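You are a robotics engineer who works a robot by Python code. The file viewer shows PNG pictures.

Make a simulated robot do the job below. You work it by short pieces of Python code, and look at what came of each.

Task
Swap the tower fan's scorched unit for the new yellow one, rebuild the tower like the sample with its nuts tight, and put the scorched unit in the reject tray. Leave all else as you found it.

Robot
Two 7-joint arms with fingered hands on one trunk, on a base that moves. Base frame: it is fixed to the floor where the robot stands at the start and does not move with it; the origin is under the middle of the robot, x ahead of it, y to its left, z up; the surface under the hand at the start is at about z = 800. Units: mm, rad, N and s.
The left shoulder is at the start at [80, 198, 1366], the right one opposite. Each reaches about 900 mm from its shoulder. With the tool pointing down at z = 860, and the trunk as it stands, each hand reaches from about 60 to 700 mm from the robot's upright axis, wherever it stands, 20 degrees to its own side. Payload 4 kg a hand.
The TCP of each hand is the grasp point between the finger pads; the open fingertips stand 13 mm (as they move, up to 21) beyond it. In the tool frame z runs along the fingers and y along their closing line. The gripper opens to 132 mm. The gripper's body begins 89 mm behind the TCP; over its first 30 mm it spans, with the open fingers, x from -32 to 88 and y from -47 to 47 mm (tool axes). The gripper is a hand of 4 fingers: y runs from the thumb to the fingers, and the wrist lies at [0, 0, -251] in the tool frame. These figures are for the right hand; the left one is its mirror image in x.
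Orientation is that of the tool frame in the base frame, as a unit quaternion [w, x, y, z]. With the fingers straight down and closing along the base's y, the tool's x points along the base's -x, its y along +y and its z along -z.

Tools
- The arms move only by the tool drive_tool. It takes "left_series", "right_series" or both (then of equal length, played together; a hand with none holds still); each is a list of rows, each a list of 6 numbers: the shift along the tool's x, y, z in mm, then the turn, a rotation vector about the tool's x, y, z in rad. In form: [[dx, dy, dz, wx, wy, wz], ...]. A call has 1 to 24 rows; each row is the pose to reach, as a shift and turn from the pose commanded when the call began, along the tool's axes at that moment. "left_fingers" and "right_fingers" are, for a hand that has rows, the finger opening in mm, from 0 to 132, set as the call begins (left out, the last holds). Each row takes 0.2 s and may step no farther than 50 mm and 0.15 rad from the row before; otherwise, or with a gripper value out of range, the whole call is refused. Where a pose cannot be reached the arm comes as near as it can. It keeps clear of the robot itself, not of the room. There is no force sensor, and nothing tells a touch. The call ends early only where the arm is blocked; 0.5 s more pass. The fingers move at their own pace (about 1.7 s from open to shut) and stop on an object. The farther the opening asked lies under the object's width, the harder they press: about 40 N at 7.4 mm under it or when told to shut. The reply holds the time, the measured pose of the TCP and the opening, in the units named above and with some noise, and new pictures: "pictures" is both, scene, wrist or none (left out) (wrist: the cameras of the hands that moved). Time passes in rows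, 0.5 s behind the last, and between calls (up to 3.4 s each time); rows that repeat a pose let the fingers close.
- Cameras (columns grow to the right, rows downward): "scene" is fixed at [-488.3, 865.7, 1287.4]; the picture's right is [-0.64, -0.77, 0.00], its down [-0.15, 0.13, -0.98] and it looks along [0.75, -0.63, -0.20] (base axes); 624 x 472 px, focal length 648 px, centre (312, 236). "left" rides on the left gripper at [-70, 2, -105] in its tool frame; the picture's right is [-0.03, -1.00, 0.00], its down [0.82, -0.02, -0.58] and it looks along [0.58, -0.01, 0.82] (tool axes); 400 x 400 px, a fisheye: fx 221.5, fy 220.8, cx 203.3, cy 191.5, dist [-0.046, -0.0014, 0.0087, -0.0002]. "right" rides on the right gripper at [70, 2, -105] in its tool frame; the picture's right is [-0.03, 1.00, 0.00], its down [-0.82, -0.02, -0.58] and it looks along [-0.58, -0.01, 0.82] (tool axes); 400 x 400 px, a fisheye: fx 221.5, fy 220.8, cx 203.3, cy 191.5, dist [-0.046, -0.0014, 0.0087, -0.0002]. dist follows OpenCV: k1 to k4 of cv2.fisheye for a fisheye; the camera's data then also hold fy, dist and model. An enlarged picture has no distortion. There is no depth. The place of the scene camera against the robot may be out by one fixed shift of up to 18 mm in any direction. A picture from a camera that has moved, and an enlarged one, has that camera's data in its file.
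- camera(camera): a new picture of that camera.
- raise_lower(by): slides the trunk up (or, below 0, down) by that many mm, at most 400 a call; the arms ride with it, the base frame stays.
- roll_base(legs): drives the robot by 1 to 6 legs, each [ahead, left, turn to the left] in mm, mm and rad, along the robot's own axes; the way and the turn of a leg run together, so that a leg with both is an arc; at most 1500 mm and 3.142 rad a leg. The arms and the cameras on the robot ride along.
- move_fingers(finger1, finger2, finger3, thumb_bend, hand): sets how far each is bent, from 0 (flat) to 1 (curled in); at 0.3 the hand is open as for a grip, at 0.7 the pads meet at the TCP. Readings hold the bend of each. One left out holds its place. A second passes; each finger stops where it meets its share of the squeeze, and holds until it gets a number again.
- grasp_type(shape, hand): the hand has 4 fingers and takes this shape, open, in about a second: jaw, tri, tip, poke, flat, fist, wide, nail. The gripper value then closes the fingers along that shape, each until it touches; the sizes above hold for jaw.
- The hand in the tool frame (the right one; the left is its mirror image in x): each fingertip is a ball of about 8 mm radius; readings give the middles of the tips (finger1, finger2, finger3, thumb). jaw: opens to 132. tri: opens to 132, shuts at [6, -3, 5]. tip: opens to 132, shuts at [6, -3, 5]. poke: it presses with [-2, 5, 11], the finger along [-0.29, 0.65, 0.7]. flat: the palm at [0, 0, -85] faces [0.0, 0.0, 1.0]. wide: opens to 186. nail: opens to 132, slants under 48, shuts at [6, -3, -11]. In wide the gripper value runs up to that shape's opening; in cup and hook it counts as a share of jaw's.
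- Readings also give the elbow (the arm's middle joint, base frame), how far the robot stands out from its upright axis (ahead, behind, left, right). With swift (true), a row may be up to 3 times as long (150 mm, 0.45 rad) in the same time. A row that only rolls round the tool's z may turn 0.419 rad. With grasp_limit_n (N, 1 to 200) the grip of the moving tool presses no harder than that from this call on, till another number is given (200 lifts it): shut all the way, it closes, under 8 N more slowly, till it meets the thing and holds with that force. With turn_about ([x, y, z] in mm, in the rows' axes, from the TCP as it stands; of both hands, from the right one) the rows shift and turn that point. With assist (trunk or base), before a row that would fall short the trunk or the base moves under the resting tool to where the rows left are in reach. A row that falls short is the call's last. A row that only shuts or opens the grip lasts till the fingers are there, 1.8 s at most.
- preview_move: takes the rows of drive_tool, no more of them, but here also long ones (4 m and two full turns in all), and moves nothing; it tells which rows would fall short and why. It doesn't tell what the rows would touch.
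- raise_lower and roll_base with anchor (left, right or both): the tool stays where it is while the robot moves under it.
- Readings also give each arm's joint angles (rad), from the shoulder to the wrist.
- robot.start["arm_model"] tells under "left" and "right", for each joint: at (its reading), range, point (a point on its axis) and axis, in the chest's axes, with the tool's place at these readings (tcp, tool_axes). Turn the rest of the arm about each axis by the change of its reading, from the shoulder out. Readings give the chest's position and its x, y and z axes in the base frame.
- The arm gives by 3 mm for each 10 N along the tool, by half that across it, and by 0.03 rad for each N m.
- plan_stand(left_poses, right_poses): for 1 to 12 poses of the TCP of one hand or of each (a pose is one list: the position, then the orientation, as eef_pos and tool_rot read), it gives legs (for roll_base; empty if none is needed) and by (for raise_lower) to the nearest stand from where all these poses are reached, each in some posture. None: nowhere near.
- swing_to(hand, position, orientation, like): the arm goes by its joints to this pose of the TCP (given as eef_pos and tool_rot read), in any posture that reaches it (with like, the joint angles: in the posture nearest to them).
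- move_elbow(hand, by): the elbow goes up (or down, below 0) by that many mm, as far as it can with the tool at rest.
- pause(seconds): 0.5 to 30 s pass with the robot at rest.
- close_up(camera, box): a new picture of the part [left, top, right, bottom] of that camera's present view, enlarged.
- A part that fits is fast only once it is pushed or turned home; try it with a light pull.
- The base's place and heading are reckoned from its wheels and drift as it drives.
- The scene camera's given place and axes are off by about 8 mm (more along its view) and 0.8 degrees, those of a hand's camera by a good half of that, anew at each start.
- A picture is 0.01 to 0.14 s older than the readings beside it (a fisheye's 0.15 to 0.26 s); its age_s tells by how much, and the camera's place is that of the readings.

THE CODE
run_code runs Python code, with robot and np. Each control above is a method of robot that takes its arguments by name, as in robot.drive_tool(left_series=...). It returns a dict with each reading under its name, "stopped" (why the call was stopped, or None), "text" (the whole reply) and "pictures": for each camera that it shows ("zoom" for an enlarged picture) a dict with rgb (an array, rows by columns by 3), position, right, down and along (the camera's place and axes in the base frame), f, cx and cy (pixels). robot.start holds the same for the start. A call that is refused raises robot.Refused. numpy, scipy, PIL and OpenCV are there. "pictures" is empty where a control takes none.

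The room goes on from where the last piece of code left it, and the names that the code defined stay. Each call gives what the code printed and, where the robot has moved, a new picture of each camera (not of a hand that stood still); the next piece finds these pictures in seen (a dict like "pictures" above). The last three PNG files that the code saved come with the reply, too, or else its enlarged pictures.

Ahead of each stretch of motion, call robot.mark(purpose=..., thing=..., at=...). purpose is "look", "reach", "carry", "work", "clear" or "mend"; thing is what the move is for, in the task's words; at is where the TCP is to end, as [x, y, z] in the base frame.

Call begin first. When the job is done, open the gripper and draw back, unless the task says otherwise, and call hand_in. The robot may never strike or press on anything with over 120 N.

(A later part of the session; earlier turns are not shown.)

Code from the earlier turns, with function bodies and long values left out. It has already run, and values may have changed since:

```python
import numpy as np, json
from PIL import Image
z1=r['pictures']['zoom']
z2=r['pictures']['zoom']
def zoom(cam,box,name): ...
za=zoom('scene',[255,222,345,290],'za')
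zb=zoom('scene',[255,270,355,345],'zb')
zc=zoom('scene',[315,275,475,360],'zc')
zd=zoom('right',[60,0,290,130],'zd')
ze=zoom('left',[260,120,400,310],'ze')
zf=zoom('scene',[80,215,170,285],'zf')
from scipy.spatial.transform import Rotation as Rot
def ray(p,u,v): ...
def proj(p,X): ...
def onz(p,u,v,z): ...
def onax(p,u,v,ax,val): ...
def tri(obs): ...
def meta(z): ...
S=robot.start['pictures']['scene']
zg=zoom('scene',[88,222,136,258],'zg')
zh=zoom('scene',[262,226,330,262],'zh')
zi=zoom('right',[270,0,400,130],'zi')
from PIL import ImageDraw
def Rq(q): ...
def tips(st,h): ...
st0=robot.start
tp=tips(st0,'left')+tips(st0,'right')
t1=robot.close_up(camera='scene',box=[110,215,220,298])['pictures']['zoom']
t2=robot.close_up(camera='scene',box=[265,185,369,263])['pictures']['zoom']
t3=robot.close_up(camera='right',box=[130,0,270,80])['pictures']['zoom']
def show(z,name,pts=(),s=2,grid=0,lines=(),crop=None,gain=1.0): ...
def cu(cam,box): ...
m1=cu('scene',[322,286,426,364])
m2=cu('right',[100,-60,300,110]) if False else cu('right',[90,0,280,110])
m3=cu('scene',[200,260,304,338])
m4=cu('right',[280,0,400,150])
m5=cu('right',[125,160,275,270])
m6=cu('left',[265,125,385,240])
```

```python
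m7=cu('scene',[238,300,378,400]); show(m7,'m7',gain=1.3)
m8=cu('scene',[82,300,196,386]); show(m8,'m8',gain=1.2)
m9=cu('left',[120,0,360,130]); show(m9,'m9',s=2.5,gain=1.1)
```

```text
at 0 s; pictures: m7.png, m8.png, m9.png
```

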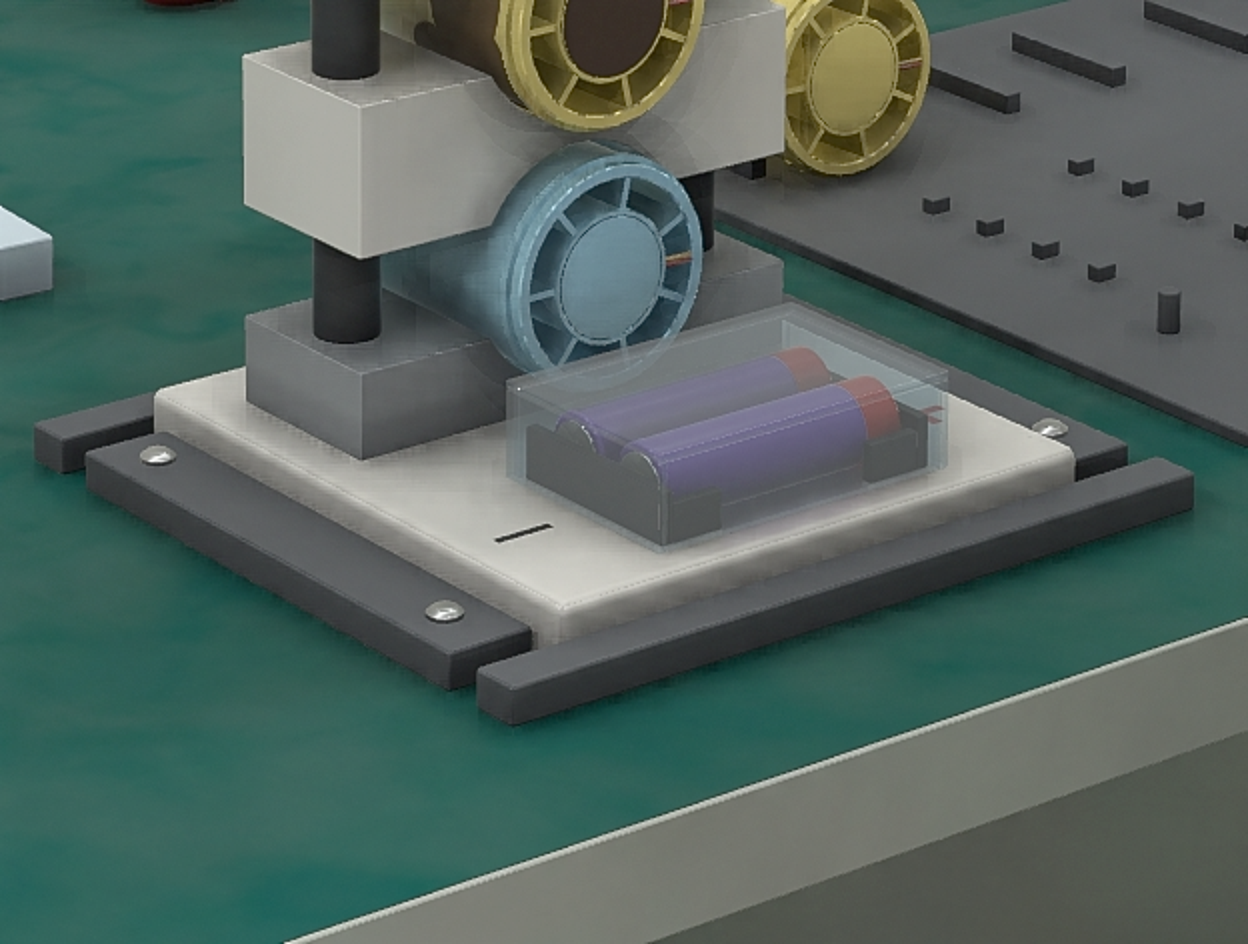

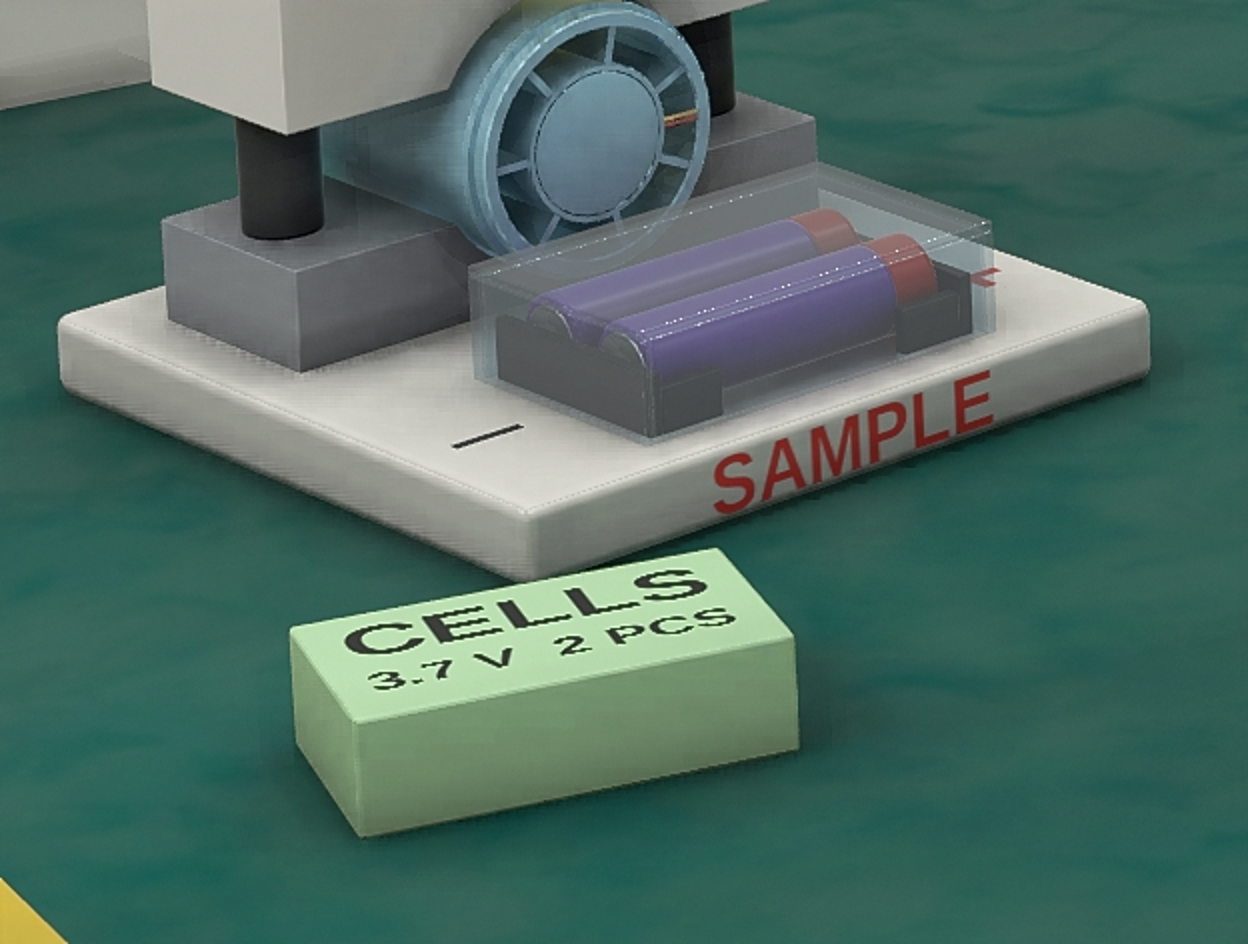

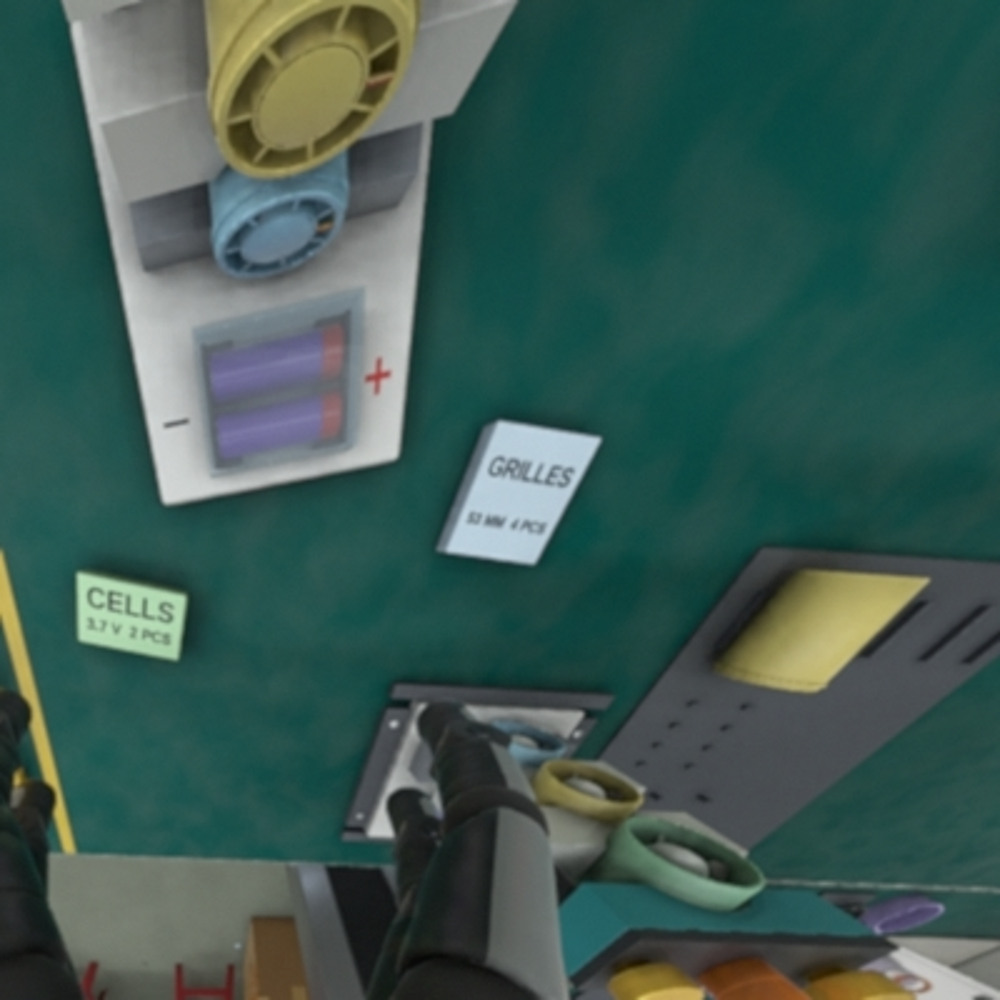

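```python
from scipy.optimize import least_squares
# every picture gets: cam name and the tool rotation when it was taken
MOUNT={'right':dict(p=np.array([70,2,-105.])),'left':dict(p=np.array([-70,2,-105.]))}
def tag(z,cam,st):
    z['cam']=cam
    z['Rt']=np.eye(3) if cam=='scene' else Rq(st[cam+'_tool_rot'])
    return z
for z in [t1,t2,m1,m3,m7,m8,z1,z2,za,zb,zc,zf,zg,zh,S]: tag(z,'scene',st0)
for z in [m2,m4,m5,t3,zd,zi,st0['pictures']['right']]: tag(z,'right',st0)
for z in [m6,m9,ze,st0['pictures']['left']]: tag(z,'left',st0)
CAL={c:np.zeros(6) for c in ['scene','right','left']}
def cor(z,cal=None):
    c=(cal or CAL)[z['cam']]; Rt=z['Rt']
    dR=Rot.from_rotvec(Rt@c[3:]).as_matrix()
    q=dict(z); q['position']=np.array(z['position'])+Rt@c[:3]
    for k in ['right','down','along']: q[k]=dR@np.array(z[k])
    return q
OBS=[]
def add(z,s,d,sig=2.0):
    for n,(u,v) in d.items(): OBS.append((z,n,u/s,v/s,sig/s))
add(m1,2,dict(sA1=(252.5,402.5),sA2=(325,432),sA3=(399,462.5),sA4=(475,493),sB1=(447.5,351),sB2=(520,379),sB3=(595.5,408),sB4=(672,437.5),matFR=(663,82),r4n=(810,148),r4f=(672,103),r3n=(677,179),r3f=(539,136),r2n=(499,226),r2f=(362,179),r1n=(357,262)),2.5)
add(m2,2.5,dict(sA1=(735,409),sA2=(742,302),sA3=(751,182),sA4=(761,46),sB1=(569,408),sB2=(567,301),sB3=(564,181),sB4=(560,44),matFR=(161,819),r4n=(148,605),r4f=(185,744),r3n=(261,605),r3f=(289,745),r2n=(408,606),r2f=(424,746),r1n=(521,607)),1.5)
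add(m7,2,dict(J1=(157,455),J2=(444,611),barFL=(34,425),barNL=(63,439)))
add(m4,2.5,dict(J1=(686,431),J4=(227,427),barNR=(176,523),barFR=(167,568),barNL=(653,528),barFL=(631,570),Gnr=(366,820),Gnl=(488,829),Gfl=(408,953),Gfr=(301,945),plus=(526,976)))
add(m6,2.5,dict(J1=(217,394),J2=(114,672),J4=(774,422),barFL=(218,268),barNL=(209,314),barFR=(884,307),barNR=(860,348)),2.5)
add(m3,2,dict(Gfl=(57,735),Gfr=(363,672),Gnr=(527,768),Gnl=(213,837)))
add(m9,2.5,dict(Gfl=(498,420),Gfr=(602,437),Gnr=(536,564),Gnl=(444,551),Cfl=(78,572),Cfr=(187,593),Cnr=(178,660),Cnl=(79,644),minus=(176,424),plus=(378,376)),1.5)
add(m8,2,dict(Cfl=(290,629),Cfr=(717,548),Cnr=(794,635),Cnl=(356,722),minus=(488,436)))
FIX={}
for i,X in enumerate(tp): FIX['tip%d'%i]=X
add(t1,2,dict(tip0=(120,653),tip1=(227,703),tip2=(1079,548),tip3=(965,505)),7)
add(t2,2,dict(tip5=(262,578),tip7=(966,514),tip6=(841,487)),7)
SAME=[(2,['sA1','sA2','sA3','sA4','sB1','sB2','sB3','sB4']),(2,['r4n','r4f','r3n','r3f','r2n','r2f','r1n']),(2,['J1','J2','J4']),(2,['barFL','barNL','barFR','barNR']),(2,['Gfl','Gfr','Gnr','Gnl']),(2,['Cfl','Cfr','Cnr','Cnl']),(2,['plus','minus'])]
P={}
def ba(verbose=True):
    global CAL
    names=sorted({o[1] for o in OBS}-set(FIX))
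    X0=[]
    for n in names:
        if n in P: X0.append(P[n]); continue
        ob=[(cor(o[0]),o[2],o[3]) for o in OBS if o[1]==n]
        X0.append(tri(ob)[0] if len(ob)>1 else onz(*ob[0],810))
    cams=['scene','right','left']
    x0=np.r_[np.concatenate([CAL[c] for c in cams]),np.ravel(X0)]
    def unpack(x):
        cal={c:x[6*i:6*i+6] for i,c in enumerate(cams)}
        pts=dict(FIX); pts.update({n:x[18+3*i:21+3*i] for i,n in enumerate(names)}); return cal,pts
    def f(x):
        cal,pts=unpack(x); r=[]; cache={}
        for z,n,u,v,s in OBS:
            if id(z) not in cache: cache[id(z)]=cor(z,cal)
            r+=list((proj(cache[id(z)],pts[n])-(u,v))/s)
        r+=list(cal['scene'][:3]/12)+list(cal['scene'][3:]/0.01)
        for c in cams[1:]: r+=list(cal[c][:3]/3)+list(cal[c][3:]/0.006)
        for ax,g in SAME:
            v=np.array([pts[n][ax] for n in g if n in pts]); r+=list((v-v.mean())/0.15)
        return np.array(r)
    sol=least_squares(f,x0,x_scale='jac',loss='soft_l1')
    CAL,pts=unpack(sol.x); P.update(pts)
    cov=np.linalg.pinv(sol.jac.T@sol.jac); sd=np.sqrt(np.diag(cov))
    if verbose:
        for i,c in enumerate(cams): print(c,CAL[c][:3],np.degrees(CAL[c][3:]).round(2).tolist(),'sd',sd[6*i:6*i+3],np.degrees(sd[6*i+3:6*i+6]).round(2).tolist())
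        r=f(sol.x)[:2*len(OBS)].reshape(-1,2); print('rms',np.sqrt((r**2).mean()))
        for o,e in zip(OBS,r):
            if np.abs(e).max()>2: print('  big',o[0]['cam'],o[1],e)
    return {n:sd[18+3*i:21+3*i] for i,n in enumerate(names)}
sd=ba()
for n in sd: print(n,P[n],sd[n])
```

```text
scene [ -5.3   1.6 -10. ] [-0.03, 0.36, -0.17] sd [6.3 2.7 3.7] [0.11, 0.18, 0.2]
right [ 3.8 -1.7 -8.8] [0.27, -0.02, 0.09] sd [3.3 2.9 1.4] [0.25, 0.25, 0.2]
left [-5.7  2.3 -4.1] [-0.15, 0.11, 0.14] sd [3.7 2.1 1.4] [0.22, 0.28, 0.21]
rms 0.4755632892200902
Cfl [585.  437.7 820.2] [3.6 1.8 1.5]
Cfr [573.8 367.  820.2] [3.6 1.9 1.5]
Cnl [540.8 445.5 820.3] [3.7 1.8 1.5]
Cnr [529.7 374.8 820.2] [3.5 1.8 1.5]
Gfl [663.5 191.  813.1] [3.5 2.1 1.5]
Gfr [658.1 129.7 813. ] [3.5 2.3 1.5]
Gnl [601.6 197.1 813. ] [3.3 2.1 1.5]
Gnr [596.4 135.5 813. ] [3.3 2.2 1.5]
J1 [475.4 190.9 809.1] [3.1 2.1 1.6]
J2 [370.4 194.4 809.1] [3.  2.1 1.6]
J4 [470.   27.  809.1] [3.  2.6 1.6]
barFL [510.4 200.1 807.8] [3.2 2.1 1.5]
barFR [504.9  16.2 807.8] [3.1 2.6 1.6]
barNL [498.8 199.6 807.8] [3.2 2.  1.5]
barNR [492.8  15.7 807.8] [3.1 2.6 1.6]
matFR [ 600.7 -271.3  802.7] [3.7 3.9 2. ]
minus [657.7 370.3 815.9] [3.6 2.  1.6]
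plus [678.2 263.3 815.9] [3.6 2.2 1.6]
r1n [ 540.8 -125.4  808.4] [3.2 3.  1.7]
r2f [ 578.9 -163.7  808.4] [3.4 3.2 1.7]
r2n [ 539.5 -162.1  808.4] [3.2 3.2 1.7]
r3f [ 577.3 -211.8  808.4] [3.5 3.5 1.7]
r3n [ 538.  -210.   808.5] [3.3 3.5 1.7]
r4f [ 576.  -249.   808.4] [3.5 3.7 1.7]
r4n [ 537.  -246.7  808.4] [3.3 3.7 1.7]
sA1 [497.5 -58.4 806.6] [3.  2.8 1.7]
sA2 [477.3 -57.8 806.6] [3.  2.8 1.7]
sA3 [457.1 -57.  806.6] [2.9 2.8 1.7]
sA4 [437.  -56.2 806.6] [2.9 2.8 1.7]
sB1 [ 496.  -106.5  806.6] [3.1 3.  1.7]
sB2 [ 475.7 -105.6  806.6] [3.  3.  1.7]
sB3 [ 455.6 -104.9  806.6] [2.9 3.  1.7]
sB4 [ 435.4 -104.4  806.6] [2.9 3.  1.7]
at 0 s; pictures: none, as the robot has not moved
```

```python
for z in [m2,m4,m5,t3,zd,zi,st0['pictures']['right']]: print(z['position'])
for z in [m6,m9,ze,st0['pictures']['left']]: print(z['position'])
r=robot.camera(camera='right'); print(r['text']); print(r.keys())
f1=cu('right',[55,130,135,240]); tag(f1,'right',st0)
f2=cu('right',[280,130,360,240]); tag(f2,'right',st0)
show(f1,'f1',tp[4:],s=2.5,gain=1.8); show(f2,'f2',tp[4:],s=2.5,gain=1.8)
print([proj(cor(f1),X)*2.5 for X in tp[4:]]);print([proj(cor(f2),X)*2.5 for X in tp[4:]])
```

```text
[ 561.4  -90.4 1089.9]
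[ 561.4  -90.4 1089.9]
[ 561.4  -90.4 1089.9]
[ 561.4  -90.4 1089.9]
[ 561.4  -90.4 1089.9]
[ 561.4  -90.4 1089.9]
[ 561.4  -90.4 1089.9]
[ 607.7  343.6 1091.5]
[ 607.7  343.6 1091.5]
[ 607.7  343.6 1091.5]
[ 607.7  343.6 1091.5]
taken
dict_keys(['stopped', 'text', 'taken', 'pictures'])
[array([2380.2,  219.7]), array([2267.8,  587.2]), array([655.6, 625.6]), array([519., 265.])]
[array([425. , 229.6]), array([315.9, 586.7]), array([-1250.7,   624. ]), array([-1383.4,   273.6])]
at 0 s; pictures: f1.png, f2.png
```

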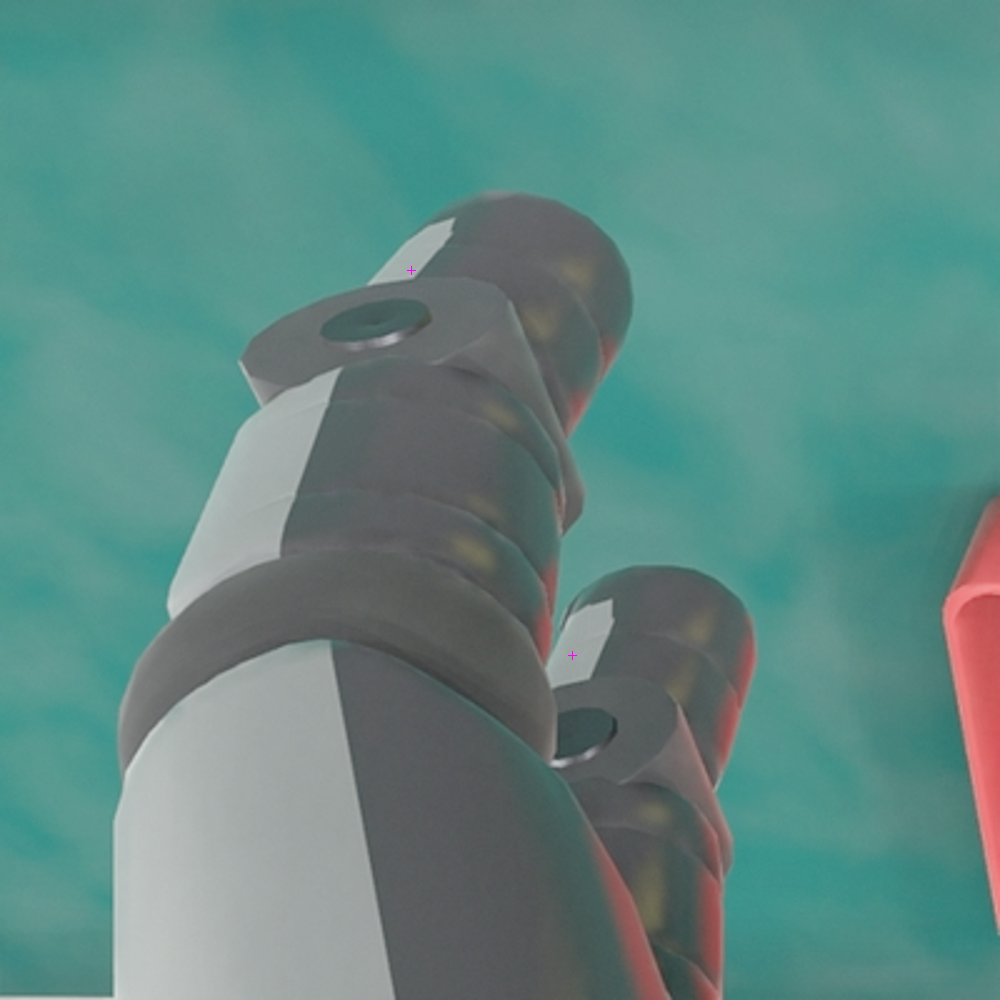

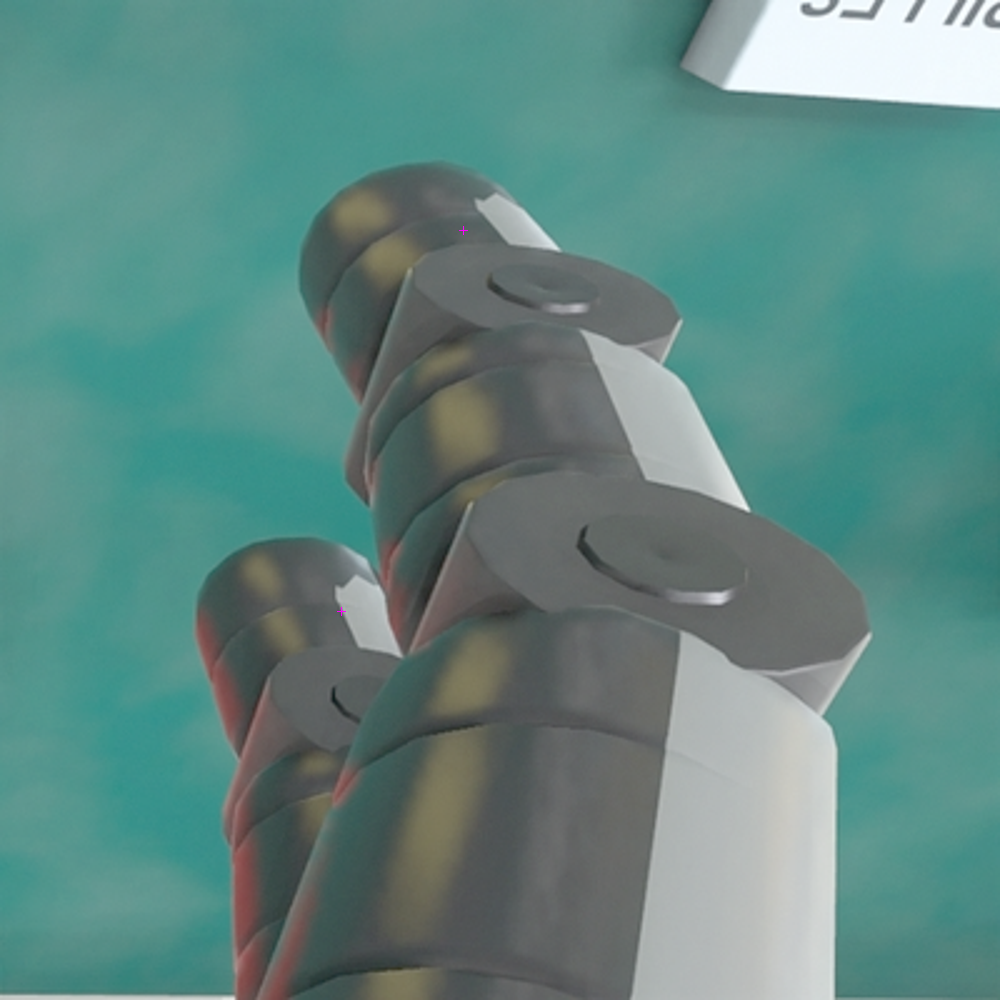

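```python
def nomtips(st,h):
    R=Rq(st[h+'_tool_rot']);p=np.array(st[h+'_eef_pos']); sx=1 if h=='right' else -1
    return [p+R@np.array([sx*a,b,5.]) for a,b in [(18,73.9),(-18,73.9),(-18,-73.9),(18,-73.9)]]
tp=nomtips(st0,'left')+nomtips(st0,'right')
for i,X in enumerate(tp): FIX['tip%d'%i]=X
add(f1,2.5,dict(tip7=(523,302),tip6=(659,664)),8)
add(f2,2.5,dict(tip4=(409,272),tip5=(294,635)),8)
f3=tag(cu('left',[55,130,135,240]),'left',st0)
f4=tag(cu('left',[280,130,360,240]),'left',st0)
show(cor(f3),'f3',tp[:4],s=2.5,gain=1.8); show(cor(f4),'f4',tp[:4],s=2.5,gain=1.8)
print(f1['f']*2.5,[np.linalg.norm(X-cor(f1)['position']) for X in tp[4:]])
```

```text
1595.25 [np.float64(147.37774946294218), np.float64(163.6220999329353), np.float64(164.72717296866946), np.float64(148.60367076404347)]
at 0 s; pictures: f3.png, f4.png
```

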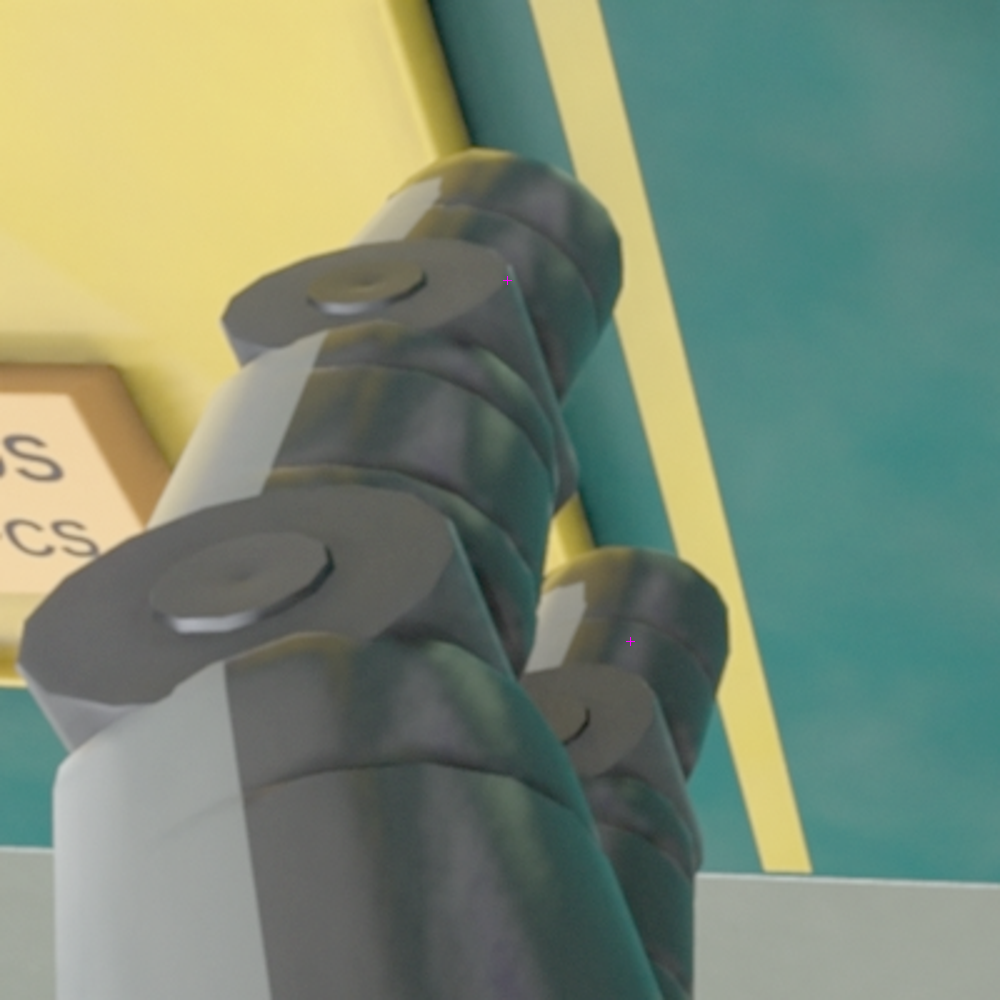

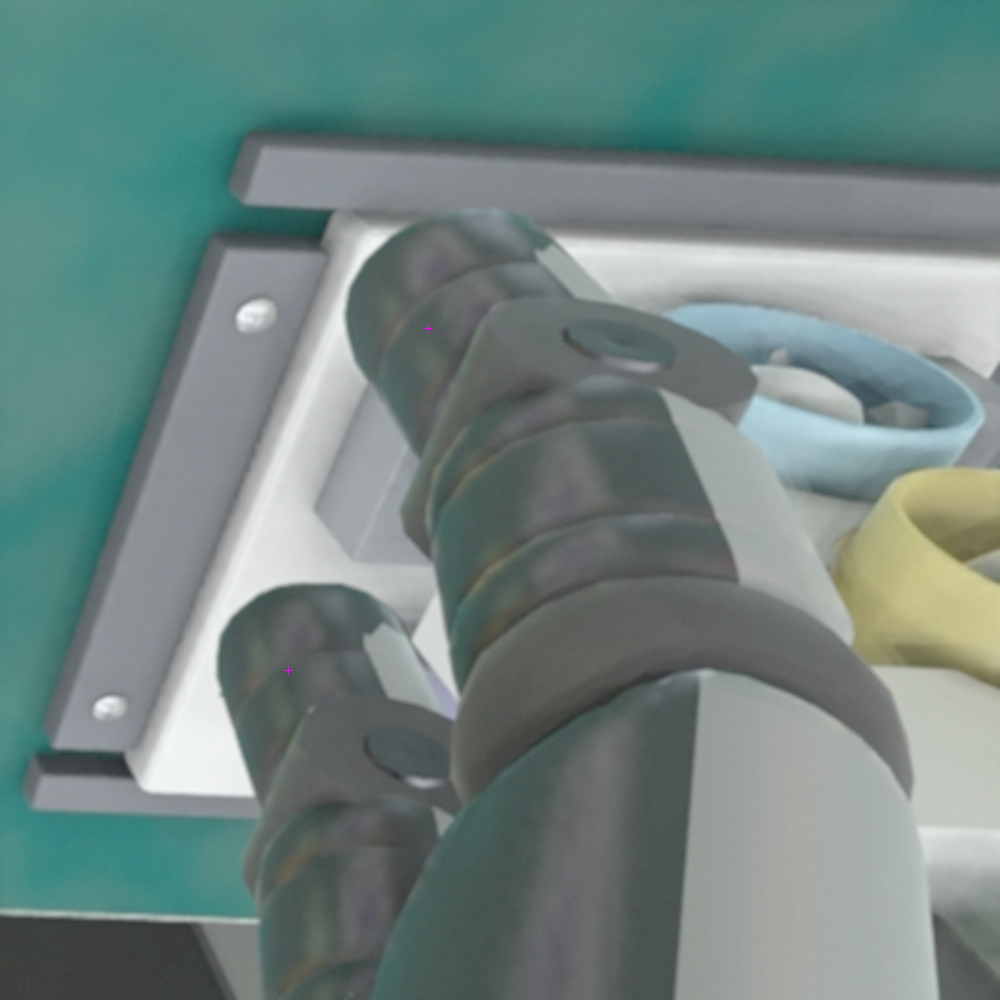

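```python
OBS[:]=[o for o in OBS if o[0] is not f1 and o[0] is not f2]
add(f1,2.5,dict(tip7=(530,292),tip6=(665,656)),20)
add(f2,2.5,dict(tip4=(402,262),tip5=(288,627)),20)
add(f3,2.5,dict(tip0=(520,249),tip1=(637,637)),20)
add(f4,2.5,dict(tip3=(450,309),tip2=(310,673)),20)
sd=ba()
for n in ['J1','J4','matFR','minus','sA1']: print(n,P[n],sd[n])
w1=tag(cu('scene',[250,222,354,300]),'scene',st0); show(w1,'w1',gain=1.2)
w2=tag(cu('scene',[250,278,354,356]),'scene',st0); show(w2,'w2',gain=1.2)
w3=tag(cu('left',[340,190,400,330]),'left',st0); show(w3,'w3',s=2.5,gain=1.2)
```

```text
scene [-6.   2.9 -9.4] [-0.04, 0.39, -0.2] sd [5.  2.6 3.4] [0.1, 0.17, 0.17]
right [ 6.9 -0.8 -8.9] [0.2, -0.13, 0.15] sd [1.2 1.1 0.9] [0.17, 0.25, 0.16]
left [-4.   3.5 -4.1] [-0.08, 0.19, 0.19] sd [1.2 1.  0.9] [0.18, 0.27, 0.16]
rms 0.47533110083054164
  big scene r4n [-2.1  0.1]
J1 [473.3 192.1 809.8] [1.1 0.7 0.8]
J4 [467.7  28.2 809.7] [1.  1.  0.9]
matFR [ 597.8 -269.4  803.6] [1.5 1.8 1.4]
minus [655.6 371.2 816.5] [1.2 1.  0.9]
sA1 [495.2 -57.1 807.4] [1.  0.9 1. ]
at 0 s; pictures: w1.png, w2.png, w3.png
```

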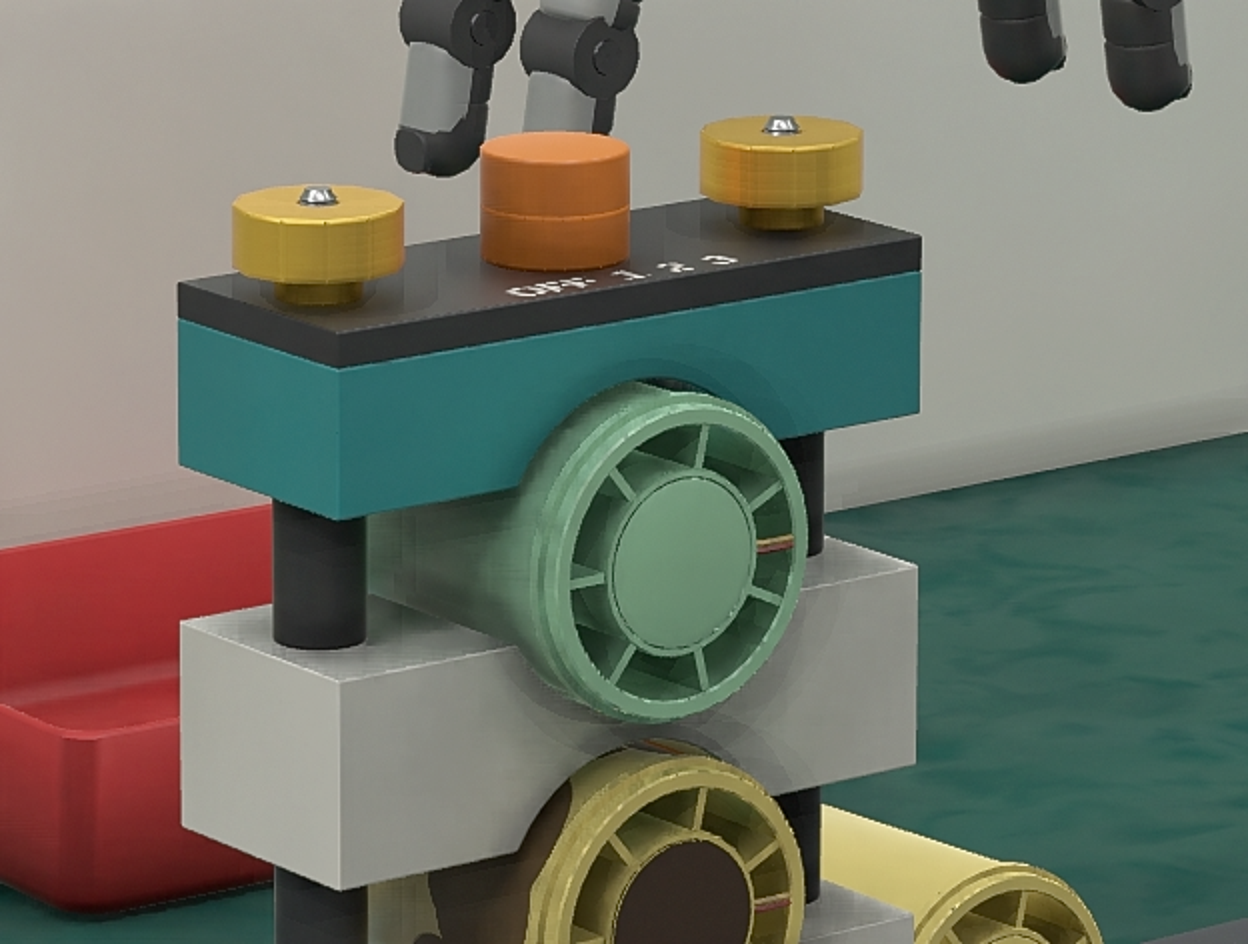

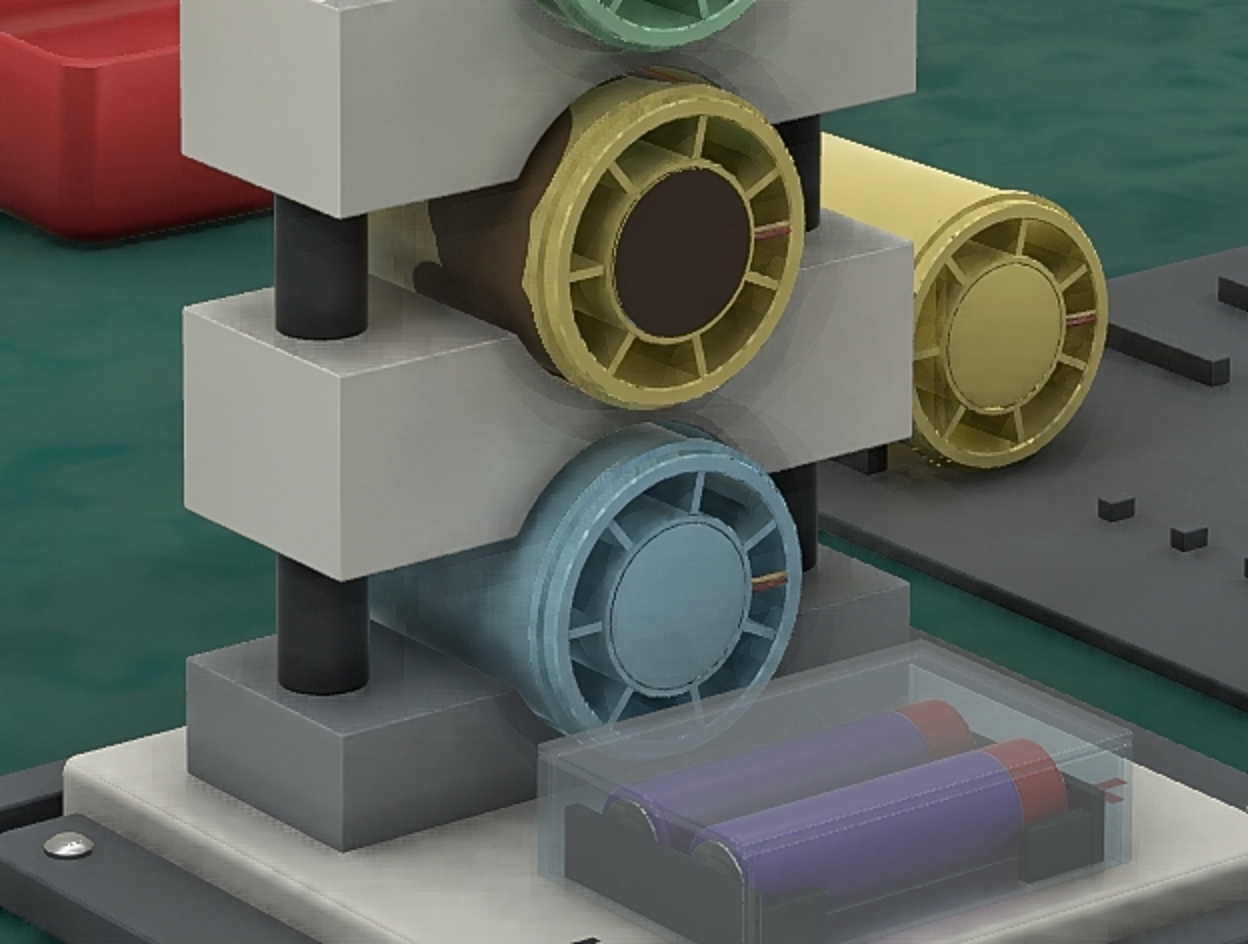

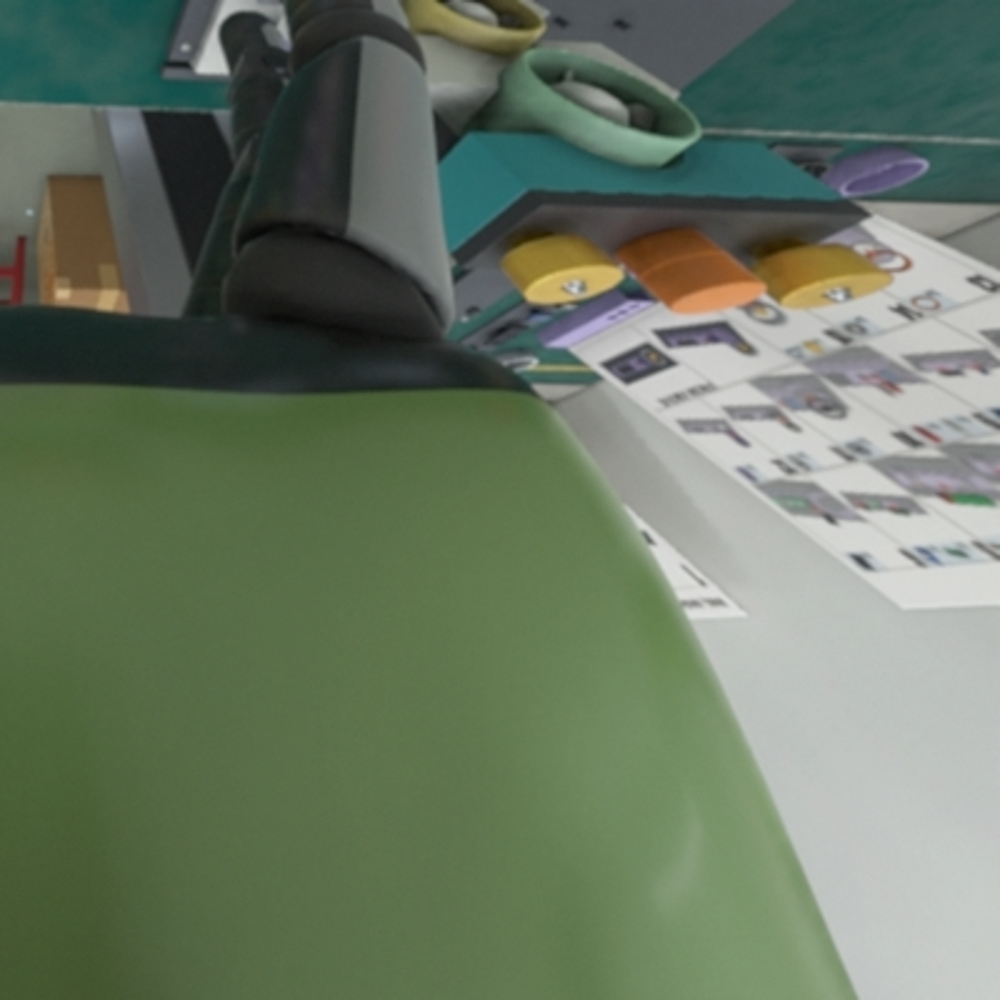

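```python
TO=[]
def addT(z,s,d):
    for k,(u,v) in d.items(): TO.append((z,k,u/s,v/s,(2 if z['cam']=='scene' else 3)/s))
addT(w1,2,{('fl','plT'):(178,284),('nl','plT'):(338,333),('nr','plT'):(921,236),('nl','teT'):(339,369),('fl','teT'):(178,319),('nr','teT'):(921,271),
 ('fl','teB'):(180,464),('nl','teB'):(339,520),('nr','teB'):(919,412),('fl','uT'):(181,622),('nl','uT'):(340,681),('nr','uT'):(917,567),('fl','uB'):(182,825),('nl','uB'):(341,890),('nr','uB'):(915,763),('rl','tip'):(317,188),('rr','tip'):(782,118)})
addT(w2,2,{('fl','lT'):(184,307),('nl','lT'):(342,378),('nr','lT'):(913,240),('fl','lB'):(185,506),('nl','lB'):(343,581),('nr','lB'):(911,440),('fl','gT'):(187,658),('nl','gT'):(344,736),('nr','gT'):(909,581),('fl','gB'):(188,772),('nl','gB'):(345,852)})
addT(m4,2.5,{('fr','lB'):(410,349),('fr','lT'):(534,260),('fr','uB'):(671,151),('fr','gB'):(306,427),('fr','gT'):(345,399)})
addT(w3,2.5,{('rl','tip'):(577,292),('rr','tip'):(842,297),('fl','teB'):(475,131),('fl','plT'):(545,203),('fr','plT'):(868,214)})
HN=['gB','gT','lB','lT','uB','uT','teB','teT','plT','tip']
def tpt(x,k):
    cx,cy,yaw,W,D,RS=x[:6]; h=dict(zip(HN,x[6:]))[k[1]]
    a,b={'fl':(D/2,W/2),'nl':(-D/2,W/2),'fr':(D/2,-W/2),'nr':(-D/2,-W/2),'rl':(0,RS/2),'rr':(0,-RS/2)}[k[0]]
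    c,s=np.cos(yaw),np.sin(yaw); return np.array([cx+c*a-s*b,cy+s*a+c*b,h])
def ft(x): return np.concatenate([(proj(cor(z),tpt(x,k))-(u,v))/s for z,k,u,v,s in TO])
sol=least_squares(ft,[455,110,-0.03,120,40,90,816,835,860,893,916,950,975,1000,1005,1020],loss='soft_l1')
TM=sol.x; print(TM[:2],np.degrees(TM[2]),TM[3:6],dict(zip(HN,TM[6:].round(1).tolist())))
for (z,k,u,v,s),e in zip(TO,ft(TM).reshape(-1,2)):
    if abs(e).max()>1: print(z['cam'],k,e)
```

```text
[450.4 110.6] -1.8819297250031728 [115.1  43.9  92.2] {'gB': 816.1, 'gT': 835.6, 'lB': 861.1, 'lT': 894.7, 'uB': 920.4, 'uT': 953.9, 'teB': 979.7, 'teT': 1003.3, 'plT': 1008.9, 'tip': 1026.3}
scene ('nl', 'lT') [ 0.3 -1.1]
scene ('nr', 'lB') [ 0.1 -1.5]
scene ('nr', 'gT') [0.4 1. ]
right ('fr', 'lT') [-1.3 -1.9]
right ('fr', 'uB') [-0.2 -1.3]
left ('rr', 'tip') [1.3 0.4]
left ('fl', 'teB') [-1.5 -0.1]
left ('fr', 'plT') [ 2.  -0.3]
at 0 s; pictures: none, as the robot has not moved
```

```python
import time
def TF():
    c,s=np.cos(TM[2]),np.sin(TM[2]); return np.array([TM[0],TM[1],0.]),np.array([[c,-s,0],[s,c,0],[0,0,1]])
def W(a,b,h): o,R=TF(); return o+R@np.array([a,b,h])
def Wi(X): o,R=TF(); return R.T@(np.array(X)-o)
def onT(z,s,u,v,ax,val):
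    o,d=ray(cor(z),u/s,v/s); o=Wi(o); d=TF()[1].T@d; return o+d*(val-o[ax])/d[ax]
print('green hub',onT(w1,2,684,566,1,0),'yellow hub',onT(w2,2,683,253,1,0),'blue',onT(w2,2,680,605,1,0))
print('arch cap',onT(w1,2,517,487,0,-22),onT(w1,2,650,377,0,-22),'arch u',onT(w2,2,517,181,0,-22),onT(w2,2,655,65,0,-22), onT(w2,2,512,335,0,-22))
def wid(z,s,u0,u1,v,X):
    c=cor(z); o,d0=ray(c,u0/s,v/s); o,d1=ray(c,u1/s,v/s); return np.linalg.norm(d0-d1)*np.linalg.norm(X-o)
print('nut dia',wid(w1,2,232,404,230,W(0,46,1020)),wid(w1,2,700,863,160,W(0,-46,1020)),'neck',wid(w1,2,274,363,290,W(0,46,1010)),'knob',wid(w1,2,481,630,200,W(0,0,1020)),'spacer',wid(w1,2,273,366,600,W(0,46,965)),'rod',wid(w1,2,299,337,199,W(0,46,1024)))
print('nut top',onT(w1,2,318,203,0,0),onT(w1,2,781,131,0,0),'knob top',onT(w1,2,555,149,0,0))
print('nut head bottom', onT(w1,2,318,266,0,0))
zm=P['matFR'][2]
pins=[onz(cor(m1),u/2,v/2,zm) for u,v in [(565,580),(770,665),(773,519),(979,600),(972,461),(1179,538)]]
print(np.array(pins)); print('pin dia',wid(m1,2,551,581,560,pins[0]),'top',onax(cor(m1),566/2,527/2,0,pins[0][0]))
print('tray',[onz(cor(m5),u/2.5,v/2.5,800.5) for u,v in [(165,272),(845,295),(205,632),(772,648)]], onz(cor(m3),680/2,460/2,800.5), onax(cor(m3),680/2,281/2,0,onz(cor(m3),680/2,460/2,800.5)[0]))
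h1=tag(cu('scene',[115,160,215,236]),'scene',st0); show(cor(h1),'h1',[cor(st0['pictures']['left'])['position']],gain=1.2)
h2=tag(cu('scene',[290,265,338,301]),'scene',st0); show(h2,'h2',s=1.5,gain=1.2)
h3=tag(cu('right',[200,25,265,100]),'right',st0); show(h3,'h3',s=2.5,gain=0.8)
```

```text
green hub [-34.2   0.  965.7] yellow hub [-34.3   0.  906.9] blue [-33.8   0.  847.9]
arch cap [-22.   23.6 979.7] [-22.   -2.5 993.6] arch u [-22.   23.7 920.2] [-22.   -3.7 934.4] [-22.   24.7 895. ]
nut dia 26.70929599327025 26.517934149410504 neck 13.844747475184853 knob 23.699795347129985 spacer 14.574698302605649 rod 5.897240264407338
nut top [   0.    45.7 1024.1] [   0.   -46.2 1024.3] knob top [   0.    -0.3 1027. ]
nut head bottom [  -0.    45.8 1014.1]
[[ 401.2  -43.6  803.6]
 [ 350.8  -41.6  803.6]
 [ 399.5  -93.7  803.6]
 [ 349.2  -91.7  803.6]
 [ 397.7 -143.6  803.6]
 [ 347.6 -141.8  803.6]]
pin dia 5.160835326460079 top [401.2 -43.5 813.3]
tray [array([ 742.7, -192.1,  800.5]), array([754.8, -11.6, 800.5]), array([ 881. , -204.5,  800.5]), array([893.2, -20.1, 800.5])] [760.  -13.5 800.5] [760.  -14.1 838.4]
at 0 s; pictures: h1.png, h2.png, h3.png
```

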